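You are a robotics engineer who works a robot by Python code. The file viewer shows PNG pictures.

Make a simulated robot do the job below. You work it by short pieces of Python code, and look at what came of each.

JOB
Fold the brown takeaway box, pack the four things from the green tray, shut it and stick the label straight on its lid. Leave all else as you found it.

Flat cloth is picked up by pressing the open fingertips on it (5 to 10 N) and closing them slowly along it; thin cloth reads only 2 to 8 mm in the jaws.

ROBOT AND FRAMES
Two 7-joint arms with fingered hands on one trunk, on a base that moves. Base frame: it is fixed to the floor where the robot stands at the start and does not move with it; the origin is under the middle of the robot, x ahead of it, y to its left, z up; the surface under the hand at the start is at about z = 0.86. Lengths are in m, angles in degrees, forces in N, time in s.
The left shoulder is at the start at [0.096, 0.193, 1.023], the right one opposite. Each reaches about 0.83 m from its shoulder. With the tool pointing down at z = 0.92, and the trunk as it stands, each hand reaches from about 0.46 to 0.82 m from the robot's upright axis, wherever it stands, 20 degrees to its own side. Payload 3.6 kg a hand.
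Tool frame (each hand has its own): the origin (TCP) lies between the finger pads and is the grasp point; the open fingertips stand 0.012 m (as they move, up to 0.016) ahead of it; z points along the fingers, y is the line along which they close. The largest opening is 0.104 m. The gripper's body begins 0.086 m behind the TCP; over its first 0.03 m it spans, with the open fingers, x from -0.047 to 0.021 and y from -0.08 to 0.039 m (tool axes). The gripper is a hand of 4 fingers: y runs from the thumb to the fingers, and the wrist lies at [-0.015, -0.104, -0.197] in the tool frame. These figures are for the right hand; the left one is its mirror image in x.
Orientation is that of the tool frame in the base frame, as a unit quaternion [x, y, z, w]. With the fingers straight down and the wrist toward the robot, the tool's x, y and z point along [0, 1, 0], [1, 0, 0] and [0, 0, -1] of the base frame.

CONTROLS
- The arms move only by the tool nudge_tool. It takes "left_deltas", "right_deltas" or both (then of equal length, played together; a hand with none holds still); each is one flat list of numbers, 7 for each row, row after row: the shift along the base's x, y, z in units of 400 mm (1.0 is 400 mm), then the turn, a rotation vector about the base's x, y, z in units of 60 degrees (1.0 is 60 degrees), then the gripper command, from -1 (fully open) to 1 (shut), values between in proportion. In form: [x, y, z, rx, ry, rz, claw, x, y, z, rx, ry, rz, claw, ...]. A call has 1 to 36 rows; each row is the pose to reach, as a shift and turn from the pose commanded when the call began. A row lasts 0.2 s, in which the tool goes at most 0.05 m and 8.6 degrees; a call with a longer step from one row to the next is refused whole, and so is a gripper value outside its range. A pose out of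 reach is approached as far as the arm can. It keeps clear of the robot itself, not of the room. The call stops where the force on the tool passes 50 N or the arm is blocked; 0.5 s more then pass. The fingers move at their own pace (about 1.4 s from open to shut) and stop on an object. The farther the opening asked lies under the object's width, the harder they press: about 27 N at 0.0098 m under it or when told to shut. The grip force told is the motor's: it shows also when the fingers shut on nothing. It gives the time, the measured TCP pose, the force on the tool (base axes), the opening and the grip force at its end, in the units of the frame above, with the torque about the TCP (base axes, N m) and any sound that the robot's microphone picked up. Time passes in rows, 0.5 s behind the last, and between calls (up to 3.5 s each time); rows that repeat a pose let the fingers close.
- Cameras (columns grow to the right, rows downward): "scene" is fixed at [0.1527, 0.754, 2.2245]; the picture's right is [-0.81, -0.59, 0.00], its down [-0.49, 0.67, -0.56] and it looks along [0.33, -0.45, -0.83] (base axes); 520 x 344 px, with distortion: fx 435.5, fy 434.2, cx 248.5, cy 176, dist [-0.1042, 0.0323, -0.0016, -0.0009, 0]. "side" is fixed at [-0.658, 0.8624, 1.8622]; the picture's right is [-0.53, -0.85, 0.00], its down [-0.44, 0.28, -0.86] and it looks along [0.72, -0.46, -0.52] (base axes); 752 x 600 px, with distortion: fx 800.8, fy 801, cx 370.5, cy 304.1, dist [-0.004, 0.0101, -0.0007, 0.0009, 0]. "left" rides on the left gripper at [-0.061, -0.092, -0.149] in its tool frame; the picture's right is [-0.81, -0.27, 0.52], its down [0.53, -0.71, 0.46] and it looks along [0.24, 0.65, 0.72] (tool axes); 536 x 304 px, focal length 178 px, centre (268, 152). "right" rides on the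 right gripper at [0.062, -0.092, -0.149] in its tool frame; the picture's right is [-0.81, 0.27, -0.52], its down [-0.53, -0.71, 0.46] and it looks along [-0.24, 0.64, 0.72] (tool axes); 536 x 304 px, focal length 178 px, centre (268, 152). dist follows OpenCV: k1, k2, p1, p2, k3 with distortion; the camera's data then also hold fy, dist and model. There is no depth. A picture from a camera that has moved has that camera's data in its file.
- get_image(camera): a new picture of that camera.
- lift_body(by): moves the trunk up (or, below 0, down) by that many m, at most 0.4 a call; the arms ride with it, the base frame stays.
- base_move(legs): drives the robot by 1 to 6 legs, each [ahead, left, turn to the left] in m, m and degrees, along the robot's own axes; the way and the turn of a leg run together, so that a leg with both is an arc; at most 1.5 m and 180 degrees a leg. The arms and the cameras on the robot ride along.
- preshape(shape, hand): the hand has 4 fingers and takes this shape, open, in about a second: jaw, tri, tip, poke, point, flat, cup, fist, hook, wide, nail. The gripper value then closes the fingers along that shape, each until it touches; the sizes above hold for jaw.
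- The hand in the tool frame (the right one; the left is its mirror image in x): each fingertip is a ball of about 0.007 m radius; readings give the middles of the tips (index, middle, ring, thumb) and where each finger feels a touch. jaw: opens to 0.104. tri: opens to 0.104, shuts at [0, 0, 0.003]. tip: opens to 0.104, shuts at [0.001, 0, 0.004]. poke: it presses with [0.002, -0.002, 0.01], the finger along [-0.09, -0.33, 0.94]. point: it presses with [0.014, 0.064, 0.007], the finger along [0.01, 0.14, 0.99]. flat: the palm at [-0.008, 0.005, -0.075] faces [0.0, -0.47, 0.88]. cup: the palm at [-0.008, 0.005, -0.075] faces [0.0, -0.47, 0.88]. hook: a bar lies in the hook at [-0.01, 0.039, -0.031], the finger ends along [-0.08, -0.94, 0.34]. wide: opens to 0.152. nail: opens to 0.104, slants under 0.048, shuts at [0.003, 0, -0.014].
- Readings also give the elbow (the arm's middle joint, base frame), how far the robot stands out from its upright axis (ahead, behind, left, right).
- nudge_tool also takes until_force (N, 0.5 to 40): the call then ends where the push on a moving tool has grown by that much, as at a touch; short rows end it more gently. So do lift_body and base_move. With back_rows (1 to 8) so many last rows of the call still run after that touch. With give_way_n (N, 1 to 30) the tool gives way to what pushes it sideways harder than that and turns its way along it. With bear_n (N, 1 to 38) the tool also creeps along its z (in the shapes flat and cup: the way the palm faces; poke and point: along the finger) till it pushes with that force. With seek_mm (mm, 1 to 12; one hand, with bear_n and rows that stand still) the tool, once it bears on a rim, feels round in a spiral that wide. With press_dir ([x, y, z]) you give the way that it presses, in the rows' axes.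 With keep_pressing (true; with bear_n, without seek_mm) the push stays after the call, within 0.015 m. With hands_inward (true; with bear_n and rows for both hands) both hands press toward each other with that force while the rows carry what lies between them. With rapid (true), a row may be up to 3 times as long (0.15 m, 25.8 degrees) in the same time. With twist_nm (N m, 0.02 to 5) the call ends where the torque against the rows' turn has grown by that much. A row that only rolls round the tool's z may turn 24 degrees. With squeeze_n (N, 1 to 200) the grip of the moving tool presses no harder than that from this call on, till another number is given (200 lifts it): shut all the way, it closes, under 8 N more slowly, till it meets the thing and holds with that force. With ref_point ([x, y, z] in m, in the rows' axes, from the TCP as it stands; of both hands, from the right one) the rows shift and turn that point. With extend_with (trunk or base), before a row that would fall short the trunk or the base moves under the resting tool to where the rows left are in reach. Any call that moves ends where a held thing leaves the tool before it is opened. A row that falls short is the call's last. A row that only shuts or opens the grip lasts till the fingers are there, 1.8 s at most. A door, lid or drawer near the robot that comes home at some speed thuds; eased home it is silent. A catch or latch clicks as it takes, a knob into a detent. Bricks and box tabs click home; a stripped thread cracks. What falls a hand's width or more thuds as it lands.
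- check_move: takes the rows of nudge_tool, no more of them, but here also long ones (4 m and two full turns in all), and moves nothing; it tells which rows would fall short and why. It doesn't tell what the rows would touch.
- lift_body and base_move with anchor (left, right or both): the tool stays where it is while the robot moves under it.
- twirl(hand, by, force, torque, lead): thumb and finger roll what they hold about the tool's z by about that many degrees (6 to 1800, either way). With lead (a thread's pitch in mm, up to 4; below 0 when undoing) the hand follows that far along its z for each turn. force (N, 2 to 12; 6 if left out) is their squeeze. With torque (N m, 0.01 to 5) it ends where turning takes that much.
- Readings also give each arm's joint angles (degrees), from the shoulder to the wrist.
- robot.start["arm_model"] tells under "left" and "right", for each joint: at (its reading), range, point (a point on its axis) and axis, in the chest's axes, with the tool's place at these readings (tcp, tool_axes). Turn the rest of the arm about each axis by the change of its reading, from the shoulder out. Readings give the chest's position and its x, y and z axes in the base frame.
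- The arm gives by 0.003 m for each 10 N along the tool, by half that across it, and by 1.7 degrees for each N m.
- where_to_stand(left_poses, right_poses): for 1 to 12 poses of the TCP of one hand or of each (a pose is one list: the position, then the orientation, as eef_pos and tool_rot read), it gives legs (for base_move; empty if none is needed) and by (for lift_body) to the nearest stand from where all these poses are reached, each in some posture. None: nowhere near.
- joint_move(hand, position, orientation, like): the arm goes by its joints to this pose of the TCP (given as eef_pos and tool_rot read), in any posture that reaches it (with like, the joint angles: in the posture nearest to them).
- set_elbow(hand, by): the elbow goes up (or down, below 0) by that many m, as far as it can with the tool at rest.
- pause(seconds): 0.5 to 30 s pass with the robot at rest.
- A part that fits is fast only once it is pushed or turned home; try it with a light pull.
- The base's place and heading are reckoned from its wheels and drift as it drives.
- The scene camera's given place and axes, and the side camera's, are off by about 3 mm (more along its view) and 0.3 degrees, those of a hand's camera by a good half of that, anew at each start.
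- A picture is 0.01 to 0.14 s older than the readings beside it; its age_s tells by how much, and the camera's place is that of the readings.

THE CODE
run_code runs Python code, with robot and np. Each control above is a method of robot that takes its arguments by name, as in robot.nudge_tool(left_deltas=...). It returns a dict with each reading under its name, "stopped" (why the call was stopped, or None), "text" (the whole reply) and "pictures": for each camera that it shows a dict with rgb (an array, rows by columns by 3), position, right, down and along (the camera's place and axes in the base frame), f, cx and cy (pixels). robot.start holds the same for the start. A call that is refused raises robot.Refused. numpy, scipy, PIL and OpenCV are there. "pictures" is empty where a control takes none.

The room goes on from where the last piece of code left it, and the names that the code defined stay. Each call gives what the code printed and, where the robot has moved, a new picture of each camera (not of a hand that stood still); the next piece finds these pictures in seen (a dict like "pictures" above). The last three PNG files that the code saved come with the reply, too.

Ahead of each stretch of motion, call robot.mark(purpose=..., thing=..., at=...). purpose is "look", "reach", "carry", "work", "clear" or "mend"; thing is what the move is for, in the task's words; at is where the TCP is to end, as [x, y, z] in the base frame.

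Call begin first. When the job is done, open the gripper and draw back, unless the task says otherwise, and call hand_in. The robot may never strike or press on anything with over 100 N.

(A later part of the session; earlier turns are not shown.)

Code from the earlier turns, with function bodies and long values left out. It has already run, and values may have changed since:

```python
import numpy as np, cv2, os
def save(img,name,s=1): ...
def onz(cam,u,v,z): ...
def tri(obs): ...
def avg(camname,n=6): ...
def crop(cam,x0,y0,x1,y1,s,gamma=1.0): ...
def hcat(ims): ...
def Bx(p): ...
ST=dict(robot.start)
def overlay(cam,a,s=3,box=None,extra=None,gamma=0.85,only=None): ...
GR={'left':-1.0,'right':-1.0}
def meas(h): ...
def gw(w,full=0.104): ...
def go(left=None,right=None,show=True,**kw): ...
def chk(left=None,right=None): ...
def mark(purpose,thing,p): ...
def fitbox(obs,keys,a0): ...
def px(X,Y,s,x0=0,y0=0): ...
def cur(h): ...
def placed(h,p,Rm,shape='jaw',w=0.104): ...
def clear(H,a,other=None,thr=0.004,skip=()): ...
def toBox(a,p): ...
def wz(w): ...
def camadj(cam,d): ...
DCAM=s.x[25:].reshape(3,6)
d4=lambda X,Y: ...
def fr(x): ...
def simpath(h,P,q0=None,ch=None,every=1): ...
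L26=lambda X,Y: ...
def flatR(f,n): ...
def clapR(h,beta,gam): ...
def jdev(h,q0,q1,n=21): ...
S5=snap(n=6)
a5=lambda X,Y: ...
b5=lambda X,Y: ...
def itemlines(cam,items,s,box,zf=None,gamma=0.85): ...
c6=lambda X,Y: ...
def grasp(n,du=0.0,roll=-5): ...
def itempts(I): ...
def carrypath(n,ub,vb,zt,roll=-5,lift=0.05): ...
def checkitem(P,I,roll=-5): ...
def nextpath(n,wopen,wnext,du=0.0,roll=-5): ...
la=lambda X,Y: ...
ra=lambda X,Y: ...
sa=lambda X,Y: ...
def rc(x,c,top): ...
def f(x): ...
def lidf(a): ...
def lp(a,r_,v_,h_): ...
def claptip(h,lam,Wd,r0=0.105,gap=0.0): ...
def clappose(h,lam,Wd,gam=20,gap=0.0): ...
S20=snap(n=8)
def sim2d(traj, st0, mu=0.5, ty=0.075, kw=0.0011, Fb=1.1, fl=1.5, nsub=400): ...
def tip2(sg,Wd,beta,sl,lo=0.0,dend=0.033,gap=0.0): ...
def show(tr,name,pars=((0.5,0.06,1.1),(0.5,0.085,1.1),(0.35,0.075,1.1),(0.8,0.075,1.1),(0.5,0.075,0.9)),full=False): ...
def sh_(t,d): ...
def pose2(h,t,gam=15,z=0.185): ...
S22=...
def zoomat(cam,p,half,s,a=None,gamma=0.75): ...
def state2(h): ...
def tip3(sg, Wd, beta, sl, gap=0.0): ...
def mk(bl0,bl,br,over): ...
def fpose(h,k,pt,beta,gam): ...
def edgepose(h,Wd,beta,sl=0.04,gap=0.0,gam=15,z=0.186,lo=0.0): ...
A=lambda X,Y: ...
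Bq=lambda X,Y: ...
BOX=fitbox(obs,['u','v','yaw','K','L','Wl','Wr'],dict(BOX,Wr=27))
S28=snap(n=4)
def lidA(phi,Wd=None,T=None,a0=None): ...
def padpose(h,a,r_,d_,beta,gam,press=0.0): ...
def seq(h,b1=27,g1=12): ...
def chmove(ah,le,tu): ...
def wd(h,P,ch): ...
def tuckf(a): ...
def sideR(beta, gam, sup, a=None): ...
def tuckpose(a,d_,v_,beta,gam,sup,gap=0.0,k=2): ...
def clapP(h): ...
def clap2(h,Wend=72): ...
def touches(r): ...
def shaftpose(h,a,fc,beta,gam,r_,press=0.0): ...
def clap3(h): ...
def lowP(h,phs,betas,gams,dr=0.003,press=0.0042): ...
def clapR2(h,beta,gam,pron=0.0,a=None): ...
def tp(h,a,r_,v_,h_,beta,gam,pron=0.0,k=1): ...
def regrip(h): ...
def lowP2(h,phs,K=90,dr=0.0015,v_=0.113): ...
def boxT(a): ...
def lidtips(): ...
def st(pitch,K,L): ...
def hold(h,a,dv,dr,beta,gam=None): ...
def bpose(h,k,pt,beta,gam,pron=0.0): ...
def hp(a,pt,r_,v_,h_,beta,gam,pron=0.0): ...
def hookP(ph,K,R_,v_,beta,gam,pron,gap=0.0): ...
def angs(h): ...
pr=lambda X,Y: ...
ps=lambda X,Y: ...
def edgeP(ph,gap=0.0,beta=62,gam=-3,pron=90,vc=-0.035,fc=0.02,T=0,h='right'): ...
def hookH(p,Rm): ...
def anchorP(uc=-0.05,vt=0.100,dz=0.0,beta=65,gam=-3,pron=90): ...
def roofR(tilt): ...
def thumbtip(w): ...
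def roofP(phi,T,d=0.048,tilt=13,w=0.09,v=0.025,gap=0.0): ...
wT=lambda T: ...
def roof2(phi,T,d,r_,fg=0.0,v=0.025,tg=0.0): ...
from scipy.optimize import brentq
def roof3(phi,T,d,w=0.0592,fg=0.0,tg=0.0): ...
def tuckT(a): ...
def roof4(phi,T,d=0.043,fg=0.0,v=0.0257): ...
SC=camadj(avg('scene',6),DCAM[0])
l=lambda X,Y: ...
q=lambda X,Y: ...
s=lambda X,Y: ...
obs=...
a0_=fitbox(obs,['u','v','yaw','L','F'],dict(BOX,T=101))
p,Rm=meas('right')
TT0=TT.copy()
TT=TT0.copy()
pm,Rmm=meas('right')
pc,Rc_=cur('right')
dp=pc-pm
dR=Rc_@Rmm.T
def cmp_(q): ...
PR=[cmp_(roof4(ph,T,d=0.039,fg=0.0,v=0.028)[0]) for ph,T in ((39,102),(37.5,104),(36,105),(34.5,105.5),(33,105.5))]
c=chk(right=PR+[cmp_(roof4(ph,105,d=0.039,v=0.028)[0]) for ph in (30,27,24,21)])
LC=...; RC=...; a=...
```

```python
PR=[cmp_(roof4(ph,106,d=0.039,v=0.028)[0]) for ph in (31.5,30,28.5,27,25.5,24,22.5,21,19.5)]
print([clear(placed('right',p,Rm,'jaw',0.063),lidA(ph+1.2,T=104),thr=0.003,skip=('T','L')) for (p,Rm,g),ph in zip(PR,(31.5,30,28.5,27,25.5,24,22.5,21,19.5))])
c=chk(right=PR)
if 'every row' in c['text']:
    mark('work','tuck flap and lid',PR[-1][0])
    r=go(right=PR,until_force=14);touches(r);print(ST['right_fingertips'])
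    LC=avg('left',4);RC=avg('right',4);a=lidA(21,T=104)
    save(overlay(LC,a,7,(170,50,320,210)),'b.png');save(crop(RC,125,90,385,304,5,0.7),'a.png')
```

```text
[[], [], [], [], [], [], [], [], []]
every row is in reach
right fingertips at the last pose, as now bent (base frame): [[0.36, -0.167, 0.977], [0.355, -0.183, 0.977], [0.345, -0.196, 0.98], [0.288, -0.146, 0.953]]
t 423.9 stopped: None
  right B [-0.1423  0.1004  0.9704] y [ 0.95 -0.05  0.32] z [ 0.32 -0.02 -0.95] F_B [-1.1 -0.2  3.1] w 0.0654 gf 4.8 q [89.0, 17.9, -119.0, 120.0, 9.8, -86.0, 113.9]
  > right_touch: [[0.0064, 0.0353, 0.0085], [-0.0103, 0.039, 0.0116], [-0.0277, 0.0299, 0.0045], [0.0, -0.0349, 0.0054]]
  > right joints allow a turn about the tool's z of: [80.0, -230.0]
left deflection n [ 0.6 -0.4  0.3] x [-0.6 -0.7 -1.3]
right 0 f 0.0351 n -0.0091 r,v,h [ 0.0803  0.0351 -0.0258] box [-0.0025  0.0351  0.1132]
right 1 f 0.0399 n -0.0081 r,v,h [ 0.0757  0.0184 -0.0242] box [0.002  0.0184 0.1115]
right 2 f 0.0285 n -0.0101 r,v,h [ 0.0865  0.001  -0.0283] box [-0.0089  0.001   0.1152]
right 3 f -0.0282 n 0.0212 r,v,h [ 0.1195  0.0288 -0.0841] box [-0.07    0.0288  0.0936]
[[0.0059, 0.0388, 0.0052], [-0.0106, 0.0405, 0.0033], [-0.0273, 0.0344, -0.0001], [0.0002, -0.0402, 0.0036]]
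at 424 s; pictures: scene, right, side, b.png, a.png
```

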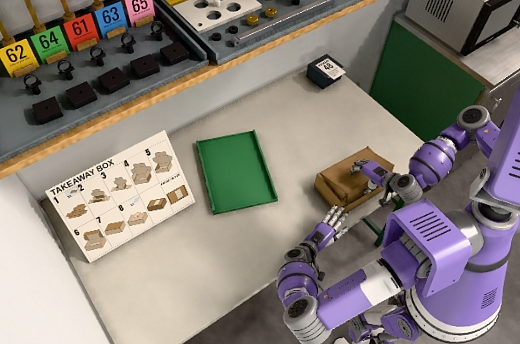

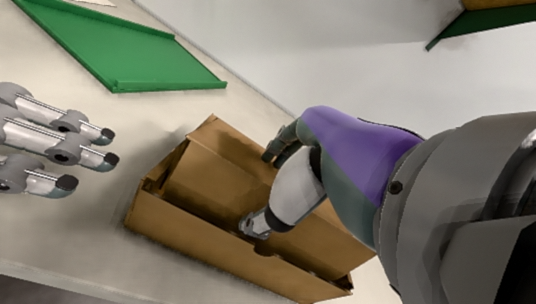

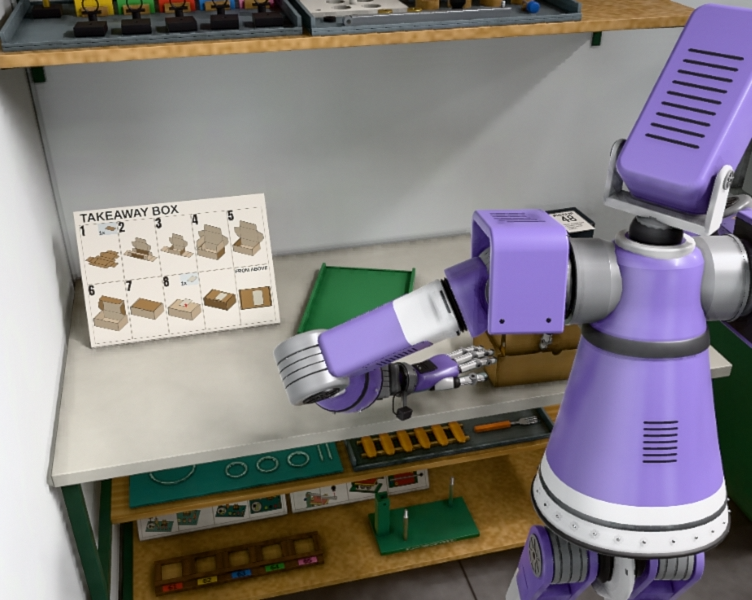

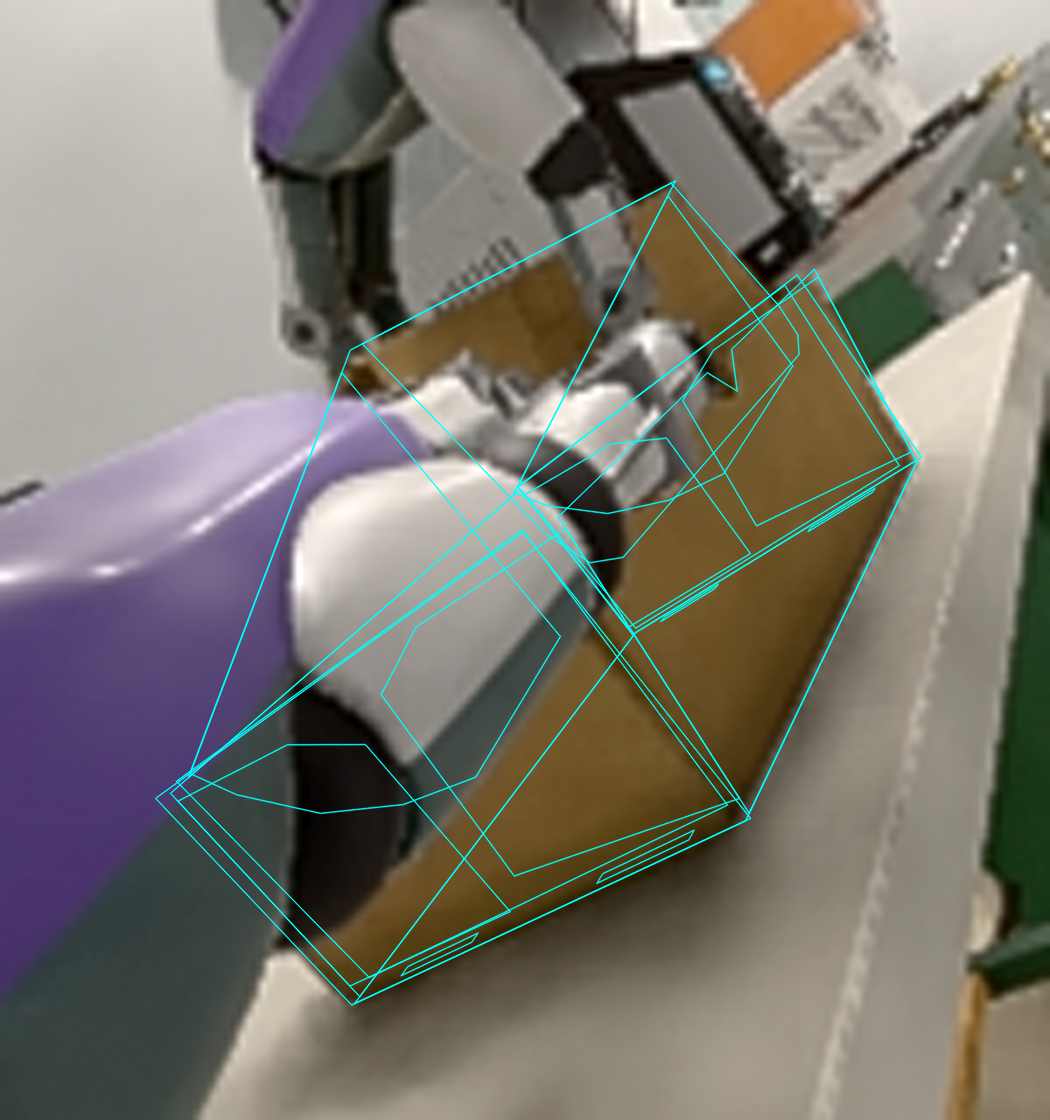

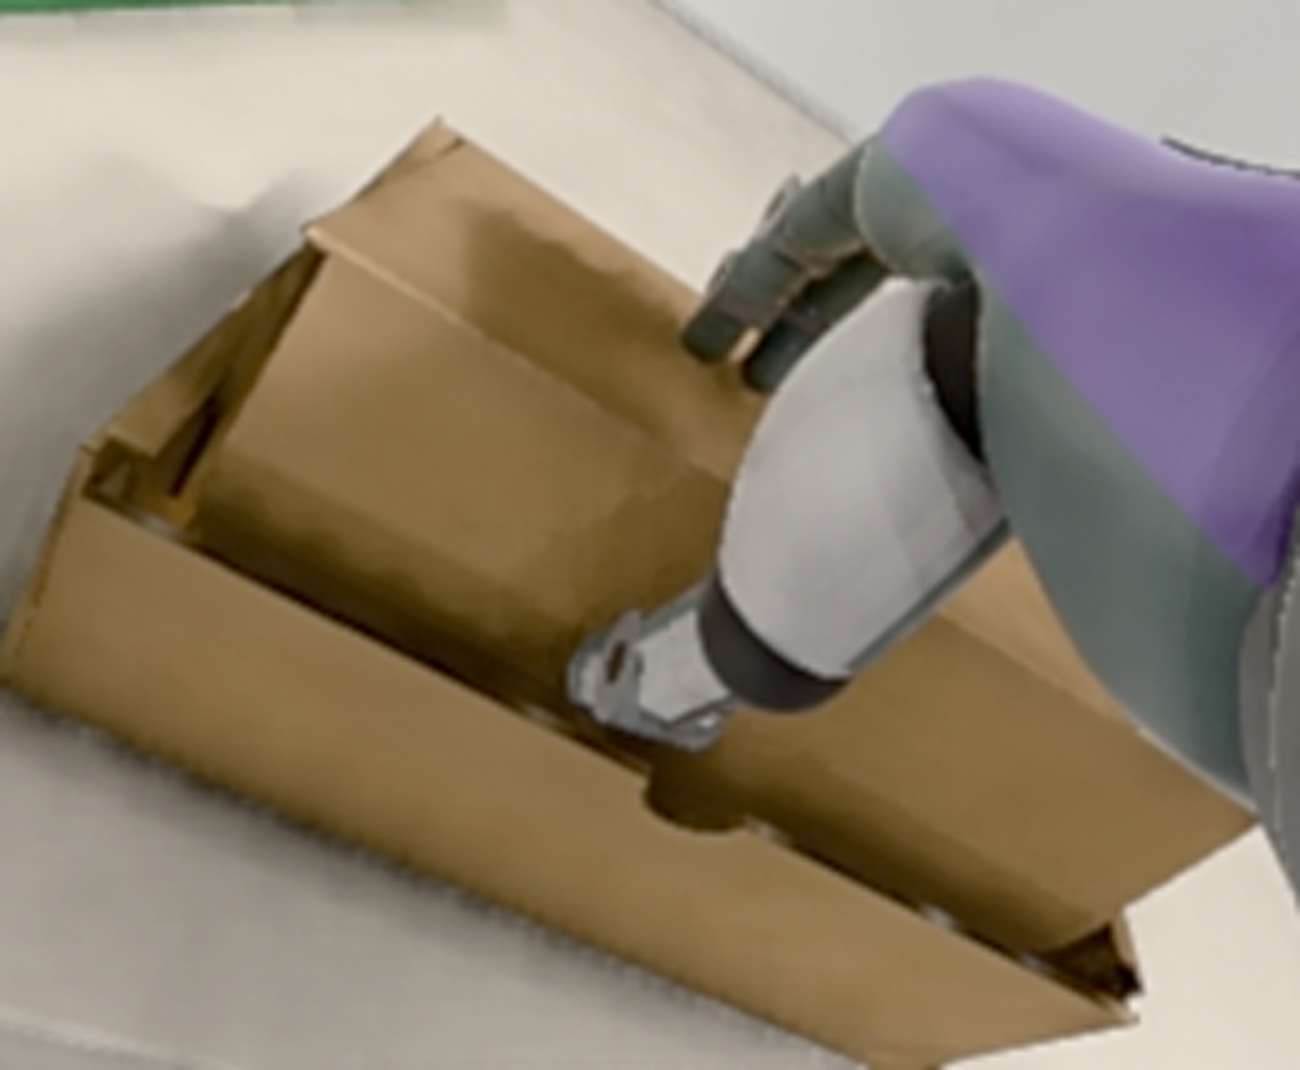

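```python
pm,Rmm=meas('right');pc,Rc_=cur('right');dp=pc-pm;dR=Rc_@Rmm.T
TT=np.array(ST['right_fingertips']);fm=pm+Rmm@TT[1]
phn=brentq(lambda ph:(fm-lidf(lidA(ph))[0])@lidf(lidA(ph))[3]-0.0085,0,40);o,er,ev_,eh=lidf(lidA(phn));r0=(fm-o)@er;v0=(fm-o)@ev_;print(phn,r0,v0,dp)
def pressP(ph,tilt,w,wc):
    Rm=roofR(tilt);tip=np.array([-0.0108,max(TT[1,1],w/2+0.008),0.0035])
    return lp(lidA(ph),r0,v0,0.0085)+dp-Rm@tip,Rm,gw(wc)
PR=[pressP(ph,t,w,wc) for ph,t,w,wc in ((phn-0.3,17,0.065,0.066),(phn-0.6,14,0.069,0.072),(phn-1,11,0.075,0.078),(phn-1.5,8,0.081,0.084),(phn-2.2,5,0.087,0.09),(phn-3.2,2,0.09,0.09))]
PR+=[pressP(ph,0,0.09,0.09) for ph in (13.5,10.5,7.5,5,2.5,0.5,-1.5)]
for p,Rm,g in PR: print(toBox(BOX,p+Rm@np.array([0,-((1-g)*0.026+0.008),0.004])).round(4))
c=chk(right=PR)
if 'every row' in c['text']:
    mark('work','box lid',PR[-1][0])
    r=go(right=PR,until_force=18);touches(r);print(ST['right_fingertips'])
    LC=avg('left',4);RC=avg('right',4);a=lidA(0,T=88)
    save(hcat([crop(LC,170,50,320,210,5,0.7),overlay(LC,a,5,(170,50,320,210))]),'b.png');save(crop(RC,105,90,385,304,4.5,0.7),'a.png')
```

```text
21.2881977903235 0.08369942679745834 0.018122311267344267 [ 0.0002 -0.0027  0.0005]
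[-0.0769  0.0262  0.0956]
[-0.0831  0.0262  0.0981]
[-0.0903  0.0262  0.1008]
[-0.0974  0.0262  0.1041]
[-0.1044  0.0262  0.1078]
[-0.1069  0.0262  0.1118]
[-0.1094  0.0262  0.1093]
[-0.1108  0.0262  0.1051]
[-0.1119  0.0262  0.1008]
[-0.1127  0.0262  0.0972]
[-0.1133  0.0262  0.0936]
[-0.1136  0.0262  0.0907]
[-0.1139  0.0262  0.0878]
every row is in reach
right fingertips at the last pose, as now bent (base frame): [[0.339, -0.159, 0.945], [0.335, -0.175, 0.946], [0.323, -0.189, 0.95], [0.264, -0.137, 0.947]]
t 427.0 stopped: None
  right B [-0.1638  0.0997  0.9528] y [ 1.   -0.05  0.01] z [ 0.01 -0.   -1.  ] F_B [-0.  -0.9  5.3] w 0.0901 gf 0.0 q [90.6, 19.3, -113.5, 116.6, 31.8, -76.8, 104.5]
  > right_touch: [-, [-0.0088, 0.0504, 0.012], -, -]
  > right joints allow a turn about the tool's z of: [90.0, -70.0]
left deflection n [ 0.6 -0.4  0.3] x [-0.6 -0.7 -1.3]
right 1 f 0.0501 n -0.0132 r,v,h [ 0.065   0.0179 -0.0552] box [-0.0096  0.0179  0.0808]
[[0.0062, 0.0519, 0.0038], [-0.0112, 0.0493, 0.0044], [-0.027, 0.053, 0.0002], [0.0003, -0.0527, 0.0031]]
at 427 s; pictures: scene, right, side, b.png, a.png
```

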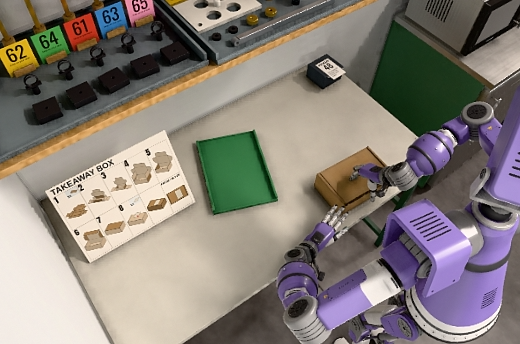

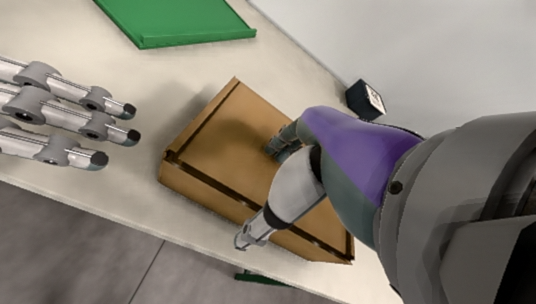

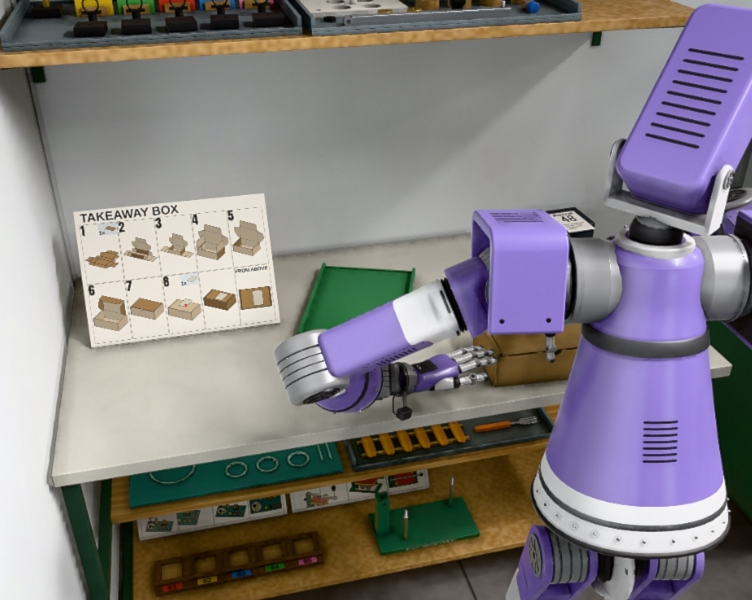

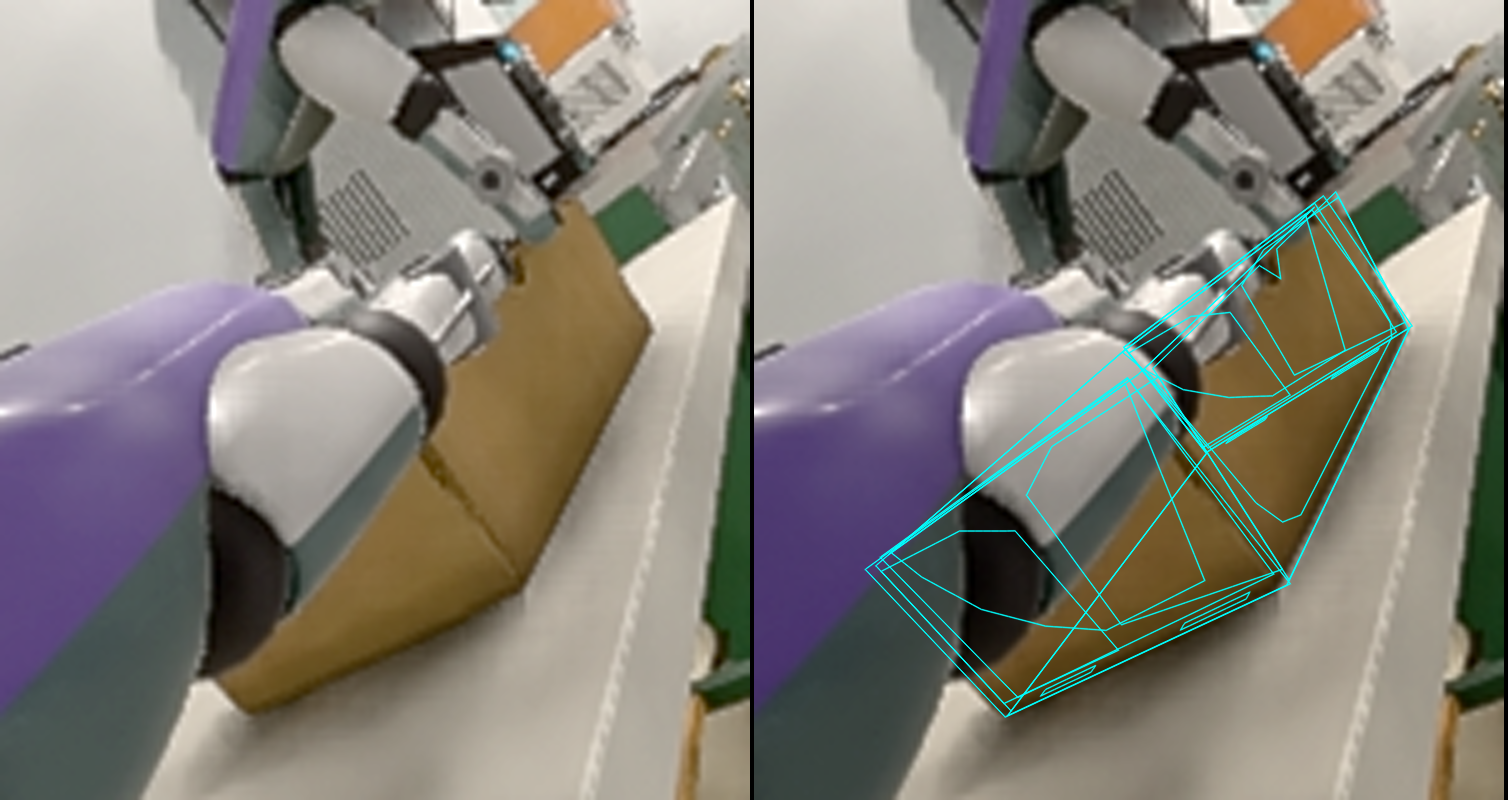

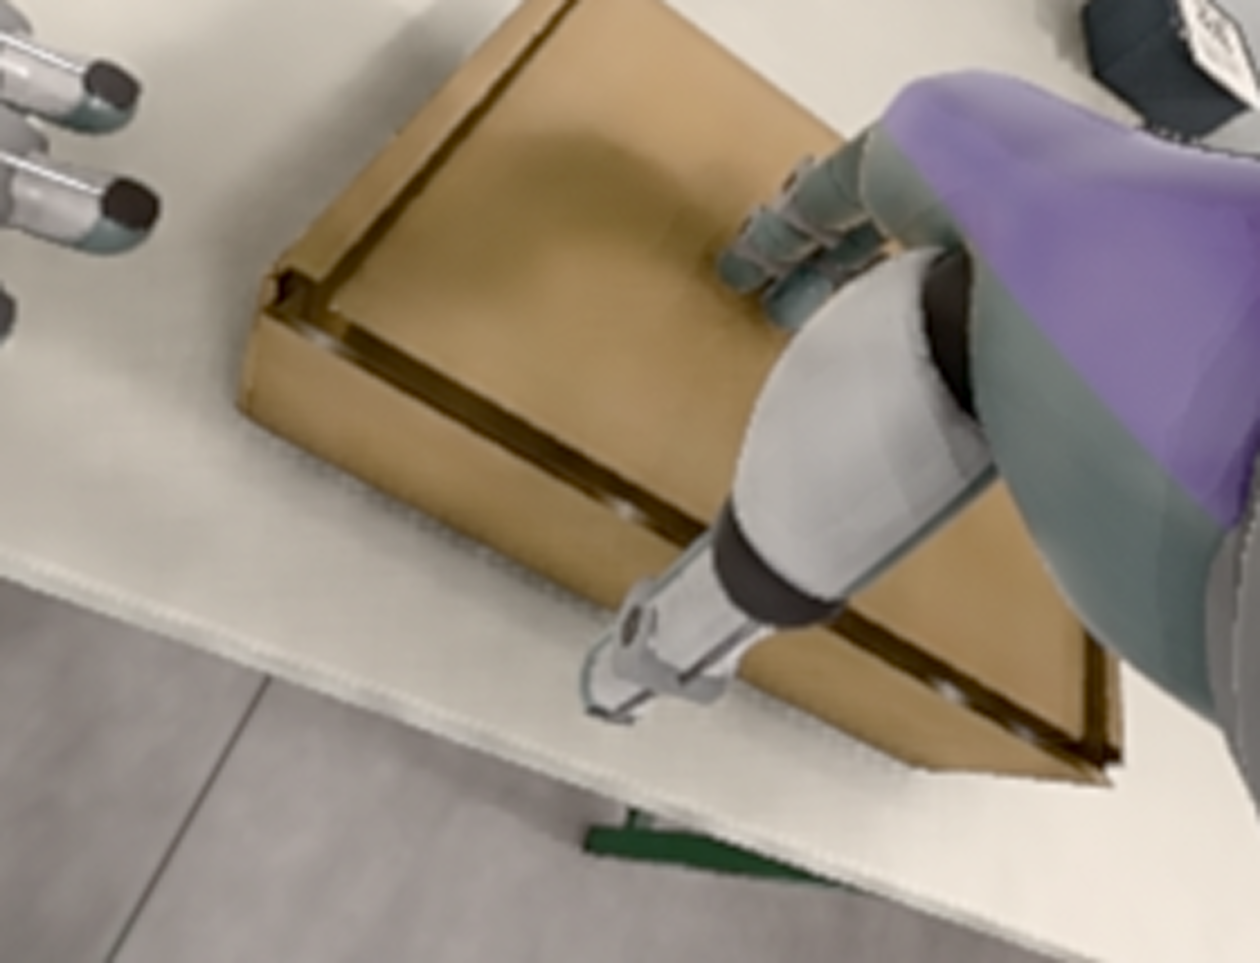

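```python
pc,Rc_=cur('right')
mark('work','box lid',pc-[0,0,0.004])
r=go(right=[(pc-[0,0,z],Rc_,GR['right']) for z in (0.002,0.004,0.006)],until_force=8);touches(r)
pc,Rc_=cur('right')
mark('clear','box lid',pc+[0,0,0.05])
r=go(right=[(pc+[0,0,z],Rc_,GR['right']) for z in (0.004,0.010,0.025,0.05)]);touches(r)
RC=avg('right',5);SC=camadj(avg('scene',6),DCAM[0]);LC=avg('left',4)
save(crop(RC,125,90,385,304,5,0.7),'a.png');save(crop(SC,300,135,405,225,11,0.75),'c.png');save(crop(LC,170,50,320,210,6,0.7),'b.png')
```

```text
t 428.3 stopped: stopped in row 3 (right hand): the force on the tool changed by as much as was asked; the commanded pose now lies on the row's line, as far along as the tool got
  right B [-0.1639  0.1008  0.9531] y [ 1.   -0.05  0.01] z [ 0.01 -0.   -1.  ] F_B [ 0.2 -0.4  1.7] w 0.0928 gf 0.0 q [90.4, 19.3, -113.1, 116.6, 31.8, -77.2, 104.3]
  > right_touch: [-, [-0.0078, 0.0564, 0.0115], -, -]
  > right joints allow a turn about the tool's z of: [90.0, -70.0]
  > stopped in row 3 (right hand): the force on the tool changed by as much as was asked; the commanded pose now lies on the row's line, as far along as the tool got
left deflection n [ 0.6 -0.4  0.3] x [-0.6 -0.7 -1.3]
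right 1 f 0.0552 n -0.0164 r,v,h [ 0.0611  0.0201 -0.0506] box [-0.0037  0.0201  0.0819]
t 429.6 stopped: None
  right B [-0.1647  0.1004  1.0018] y [ 1.   -0.05 -0.  ] z [-0. -0. -1.] F_B [-0.   0.4 -0.1] w 0.0914 gf 0.1 q [95.8, 20.8, -109.0, 120.8, 39.5, -79.6, 101.9]
  > right joints allow a turn about the tool's z of: [90.0, -60.0]
left deflection n [ 0.6 -0.4  0.3] x [-0.6 -0.7 -1.3]
at 430 s; pictures: scene, right, side, a.png, c.png, b.png
```

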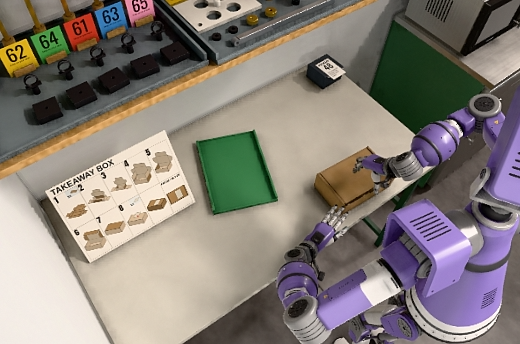

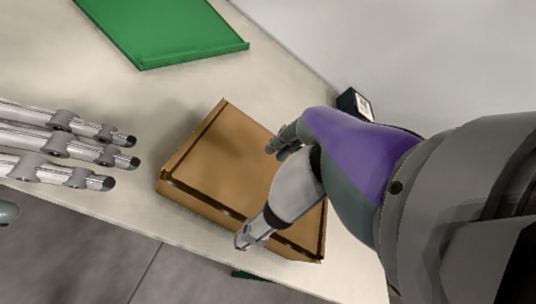

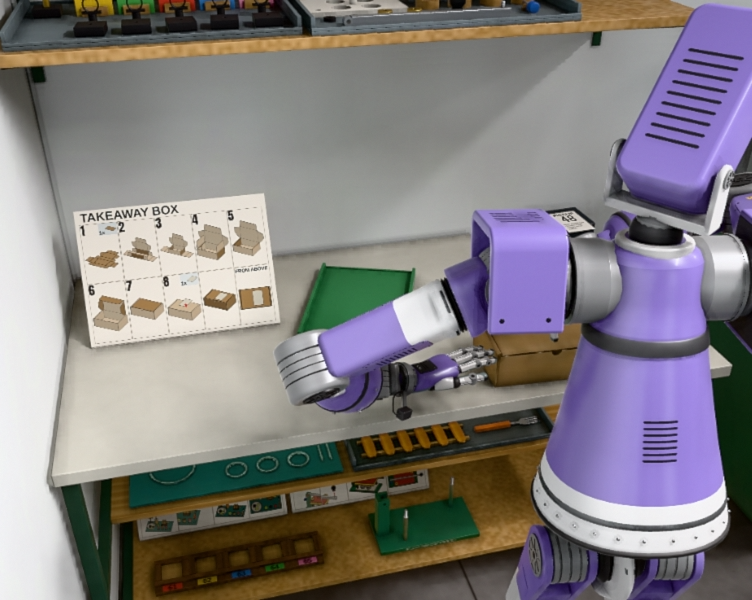

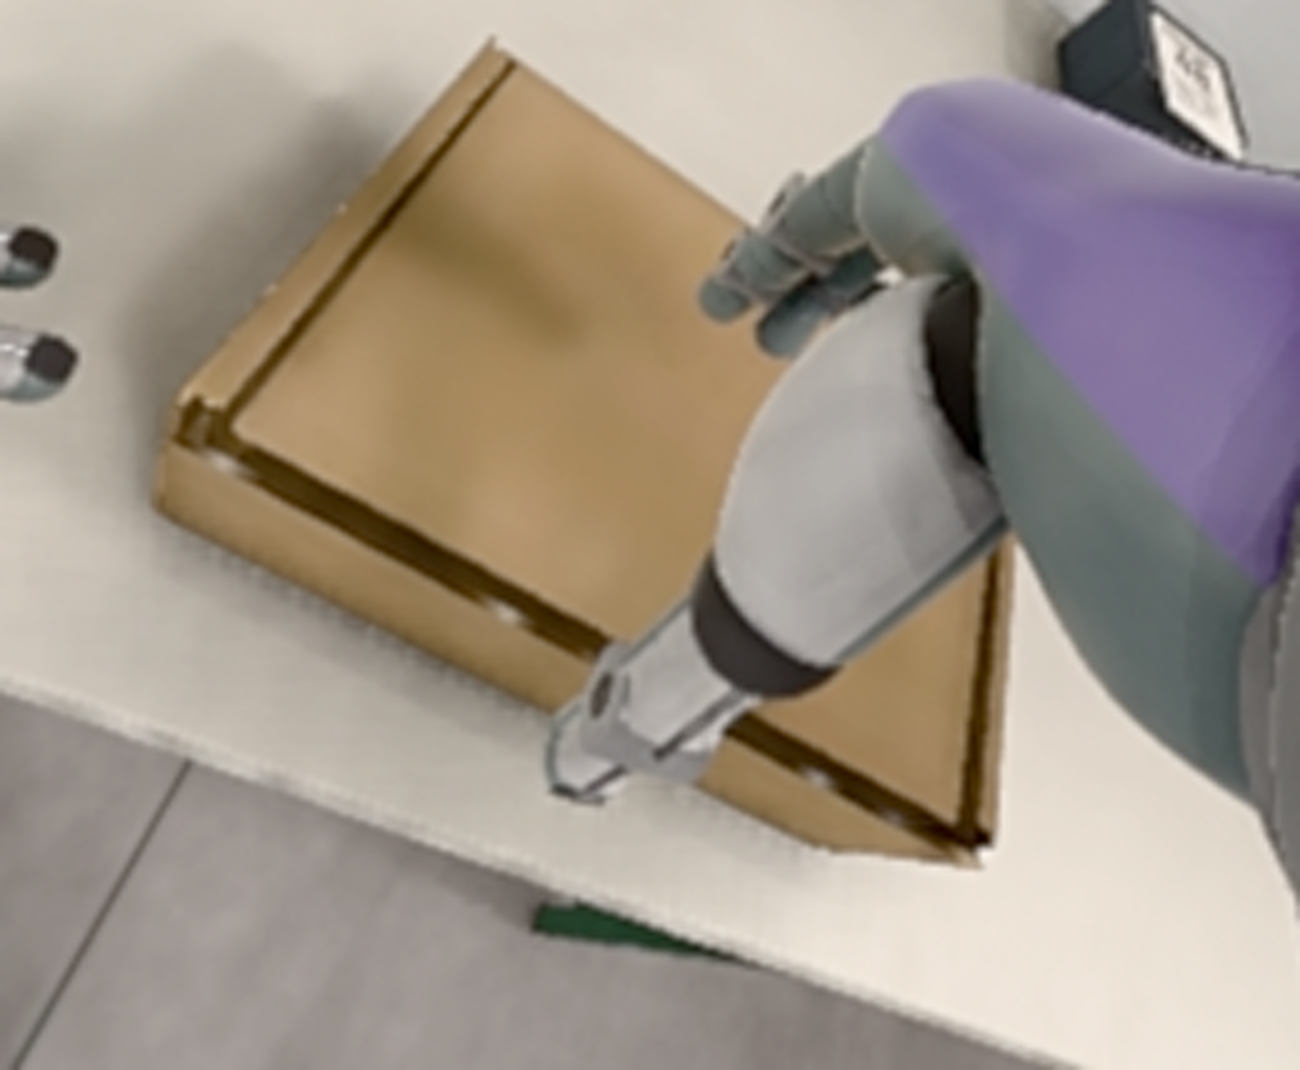

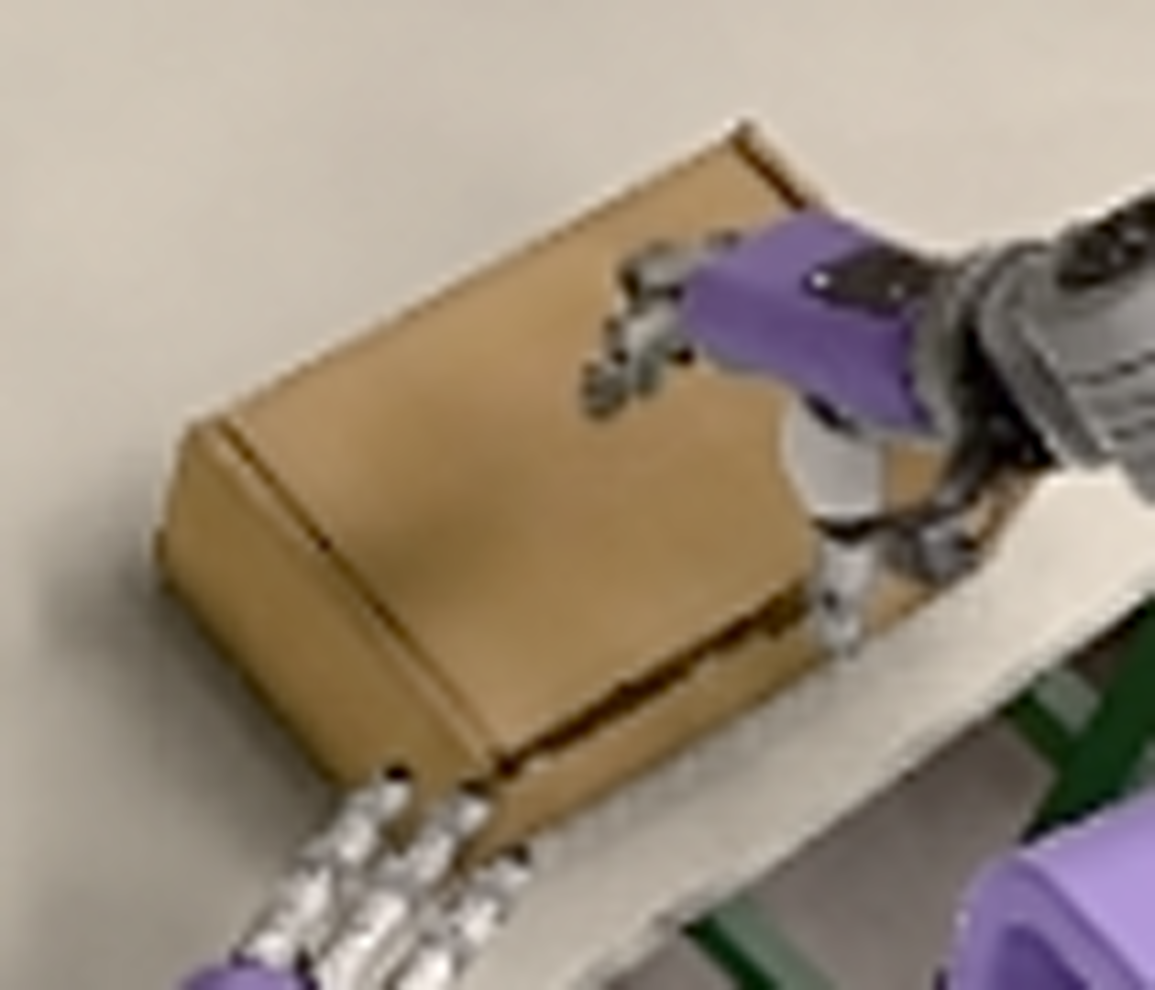

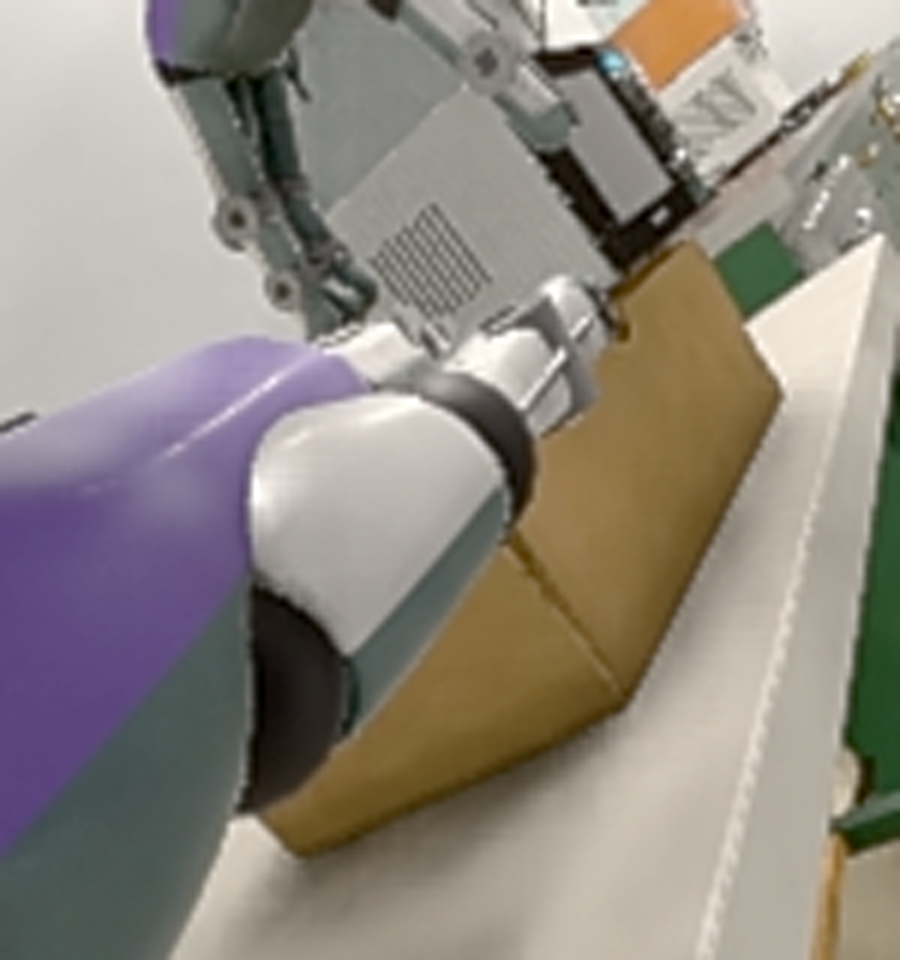

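```python
l=lambda X,Y:px(X,Y,6,170,50);q=lambda X,Y:px(X,Y,5,125,90);s=lambda X,Y:px(X,Y,11,300,135)
obs=[(LC,'floor',(-0.078,0.121),l(627,707)),(LC,'floor',(-0.078,-0.121),l(782,394)),(LC,'floor',(0.078,0.121),l(300,858)),(LC,'F',(-0.158,-0.118),l(695,242)),
(RC,'L',(0.308,0.11),q(230,432)),(RC,'L',(0.308,-0.11),q(958,828)),(RC,'K',(0.158,0.118),q(494,38)),(RC,'F',(-0.158,-0.118),q(980,866)),(RC,'floor',(-0.078,0.121),q(154,505)),(RC,'floor',(-0.078,-0.121),q(828,850)),
(SC,'floor',(0.078,0.121),s(153,565)),(SC,'K',(0.158,-0.118),s(748,120)),(SC,'K',(0.158,0.118),s(188,428)),(SC,'L',(0.308,0.11),s(503,757))]
a=fitbox(obs,['u','v','yaw','L','F','K'],dict(BOX,T=88,L=90));print(180-a['K']-a['L']);BOX.update(a)
D={'FL':[(S20['right'],*px(104,170,6,350,0)),(S22['right'],*px(97,285,6,310,10)),(S28['left'],*px(295,205,9,190,35)),(S5['right'],*px(237,552,11,300,25)),(S28['scene'],*px(218,240,14,300,48))],
'FR':[(S22['right'],*px(255,117,6,310,10)),(S28['left'],*px(380,243,9,190,35)),(S5['right'],*px(593,287,11,300,25)),(S28['scene'],*px(388,145,14,300,48))],
'NR':[(S20['right'],*px(515,213,6,350,0)),(S22['right'],*px(389,205,6,310,10)),(S28['left'],*px(523,487,9,190,35)),(S5['right'],*px(745,715,11,300,25)),(S28['scene'],*px(648,342,14,300,48))],
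'NL':[(S20['right'],*px(162,413,6,350,0)),(S22['right'],*px(188,393,6,310,10)),(S28['left'],*px(437,465,9,190,35)),(S28['scene'],*px(475,442,14,300,48))]}
for k,v in D.items(): print(k,tri(v))
SD=camadj(avg('side',8),DCAM[1])
save(crop(SC,298,45,358,95,18,0.8),'a.png')
save(crop(S20['right'],340,0,460,100,9,0.8),'b.png')
save(crop(SD,160,265,285,335,10,0.9),'c.png')
```

```text
{'u': -0.1037, 'v': 0.0719, 'yaw': -3.6241, 'L': 89.1368, 'F': 84.0129, 'K': 92.6899} res [ 0.9  0.6  1.2 -0.1 -0.9  1.1  0.2 -1.7 -0.3 -0.8 -0.3 -1.   1.1  1.3  1.3 -0.3  0.5  0.3 -1.2 -0.8  0.1 -0.  -0.1  1.7  1.4  0.8  0.6  1. ]
-1.8267358218406429
FL (array([ 0.784 , -0.6121,  0.9335]), [array([-0.8,  2.6]), array([0.2, 1.3]), array([-1.6, -1. ]), array([-0. ,  0.9]), array([ 1.7, -2.2])])
FR (array([ 0.7676, -0.6877,  0.9298]), [array([-0.5,  3.4]), array([-0.8,  0.1]), array([-0.2,  1.2]), array([ 1.3, -2.4])])
NR (array([ 0.6529, -0.6585,  0.9296]), [array([-1.9,  2.6]), array([-0.2,  2.7]), array([-1.5, -0.6]), array([-0.7,  0.9]), array([ 2.1, -2.3])])
NL (array([ 0.6729, -0.5823,  0.9303]), [array([-1.1,  1.7]), array([-0.2,  2.2]), array([-1.7, -0.8]), array([ 1.9, -1.8])])
at 430 s; pictures: a.png, b.png, c.png
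```

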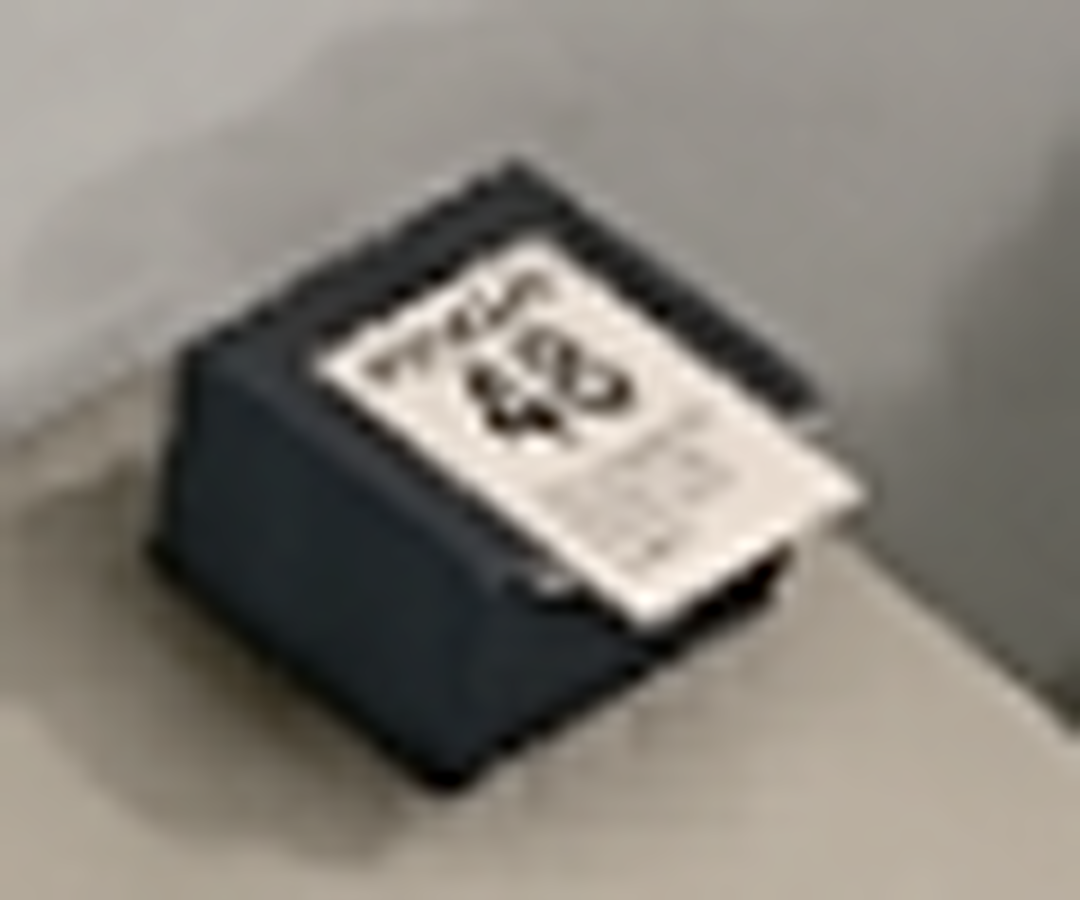

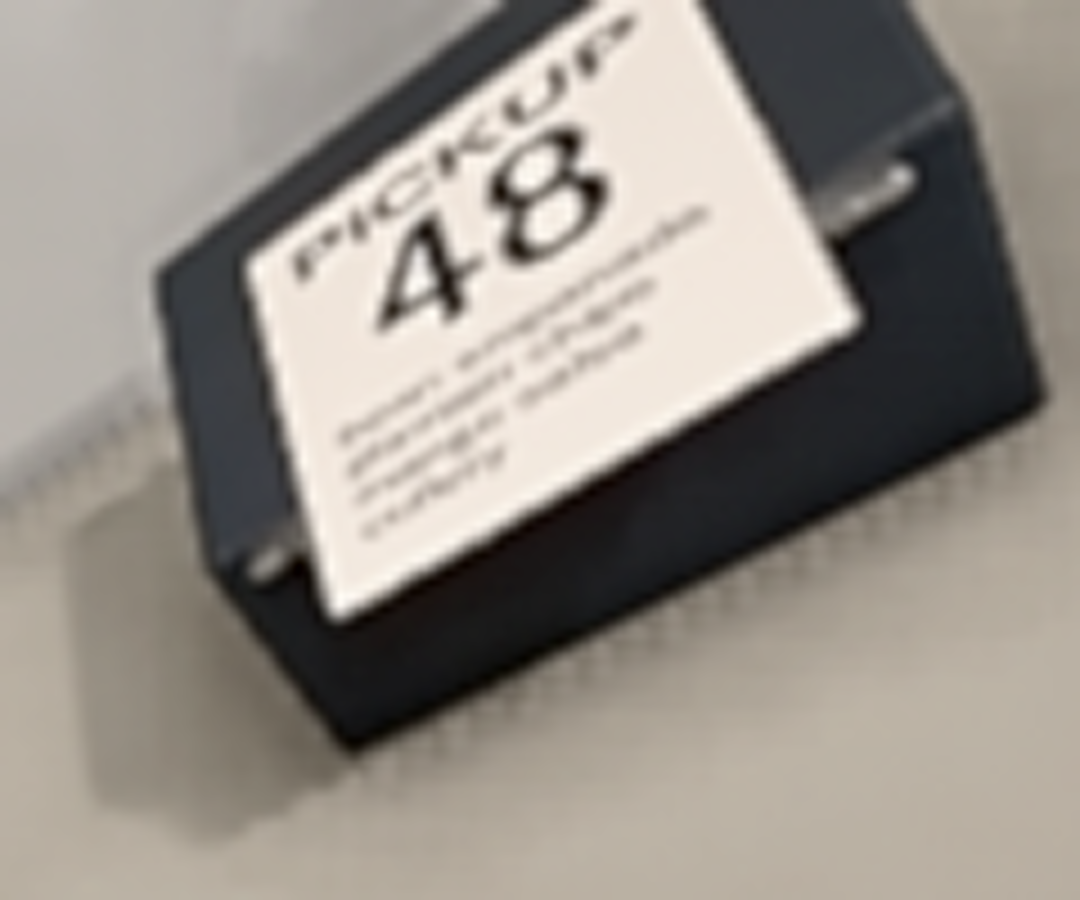

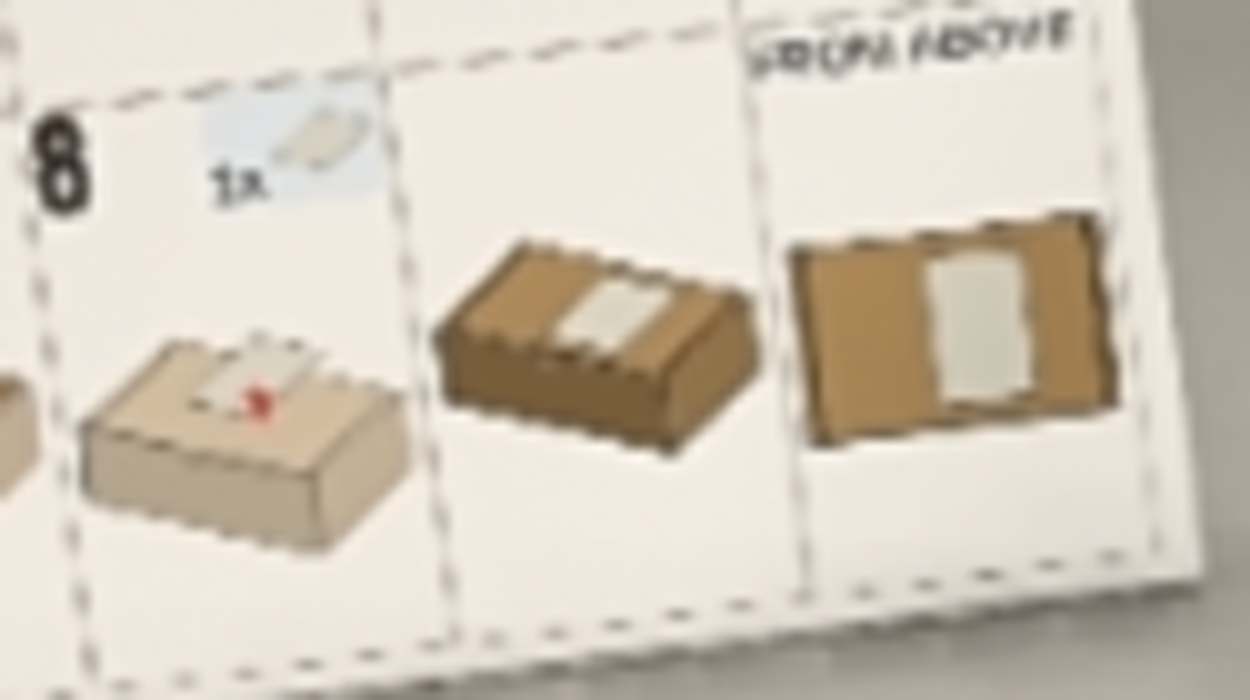

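```python
print(DCAM)
s=lambda X,Y:px(X,Y,18,298,45)
for k,v in D.items():
    p,res=tri([o for o in v if o[0] is not S28['scene']]);print(k,Bx(p).round(4),res)
for z in (0.93,0.94):
    print(z)
    for k,xy in dict(FL=(312,372),FR=(536,238),NR=(868,492),NL=(648,628),dFL=(185,345),dFR=(515,155),dNR=(815,395),dNL=(480,580)).items():
        print(k,Bx(onz(SC,*s(*xy),z)).round(4))
print('bottom',Bx(onz(SC,*s(448,795),0.86)).round(4),Bx(onz(SC,*s(145,550),0.86)).round(4))
print({k:ST[k] for k in ST if 'chest' in k or 'base' in k or 'stand' in k or 'out' in k})
```

```text
[[-2.3309 -1.3054  0.7296 -0.4739  0.2821 -0.0016]
 [ 1.2332  0.7214  0.28    0.0947  0.0833 -0.0386]
 [-2.9513  1.0907  0.3625 -0.0762  0.206  -0.1105]]
FL [ 0.4319 -0.1941  0.9376] [array([-0.1,  1.1]), array([ 0.4, -0.1]), array([ 0.2, -0.7]), array([0. , 0.1])]
FR [ 0.4424 -0.2713  0.9333] [array([-0.1,  1.3]), array([ 0.3, -0.2]), array([ 0.4, -0.8])]
NR [ 0.3211 -0.278   0.9346] [array([0.1, 0.5]), array([0.5, 0.4]), array([ 0.2, -0.5]), array([-0.2,  0. ])]
NL [ 0.3171 -0.2001  0.9347] [array([0.1, 0.4]), array([0.4, 0.5]), array([ 0.2, -0.5])]
0.93
FL [ 0.4318 -0.1971  0.93  ]
FR [ 0.4375 -0.2763  0.93  ]
NR [ 0.322  -0.2809  0.93  ]
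NL [ 0.3172 -0.2038  0.93  ]
dFL [ 0.4572 -0.1777  0.93  ]
dFR [ 0.4642 -0.2933  0.93  ]
dNR [ 0.355  -0.2943  0.93  ]
dNL [ 0.3527 -0.1816  0.93  ]
0.94
FL [ 0.424  -0.1885  0.94  ]
FR [ 0.4296 -0.2671  0.94  ]
NR [ 0.315  -0.2716  0.94  ]
NL [ 0.3103 -0.1951  0.94  ]
dFL [ 0.4491 -0.1693  0.94  ]
dFR [ 0.4561 -0.2839  0.94  ]
dNR [ 0.3477 -0.2849  0.94  ]
dNL [ 0.3455 -0.1731  0.94  ]
bottom [ 0.3502 -0.1827  0.86  ] [ 0.4603 -0.1779  0.86  ]
{'stands out': [0.457, 0.26, 0.549, 0.342], 'chest position': [-0.0527, 0.0187, 1.3102], 'chest axes': [[0.8572, -0.4928, -0.1497], [0.4984, 0.867, 0.0], [0.1298, -0.0746, 0.9887]], "left joints allow a turn about the tool's z of": [220.0, -170.0], "right joints allow a turn about the tool's z of": [90.0, -60.0], 'right hand out of reach, approached as far as the arm can': 'row 1'}
at 430 s; pictures: none, as the robot has not moved
```

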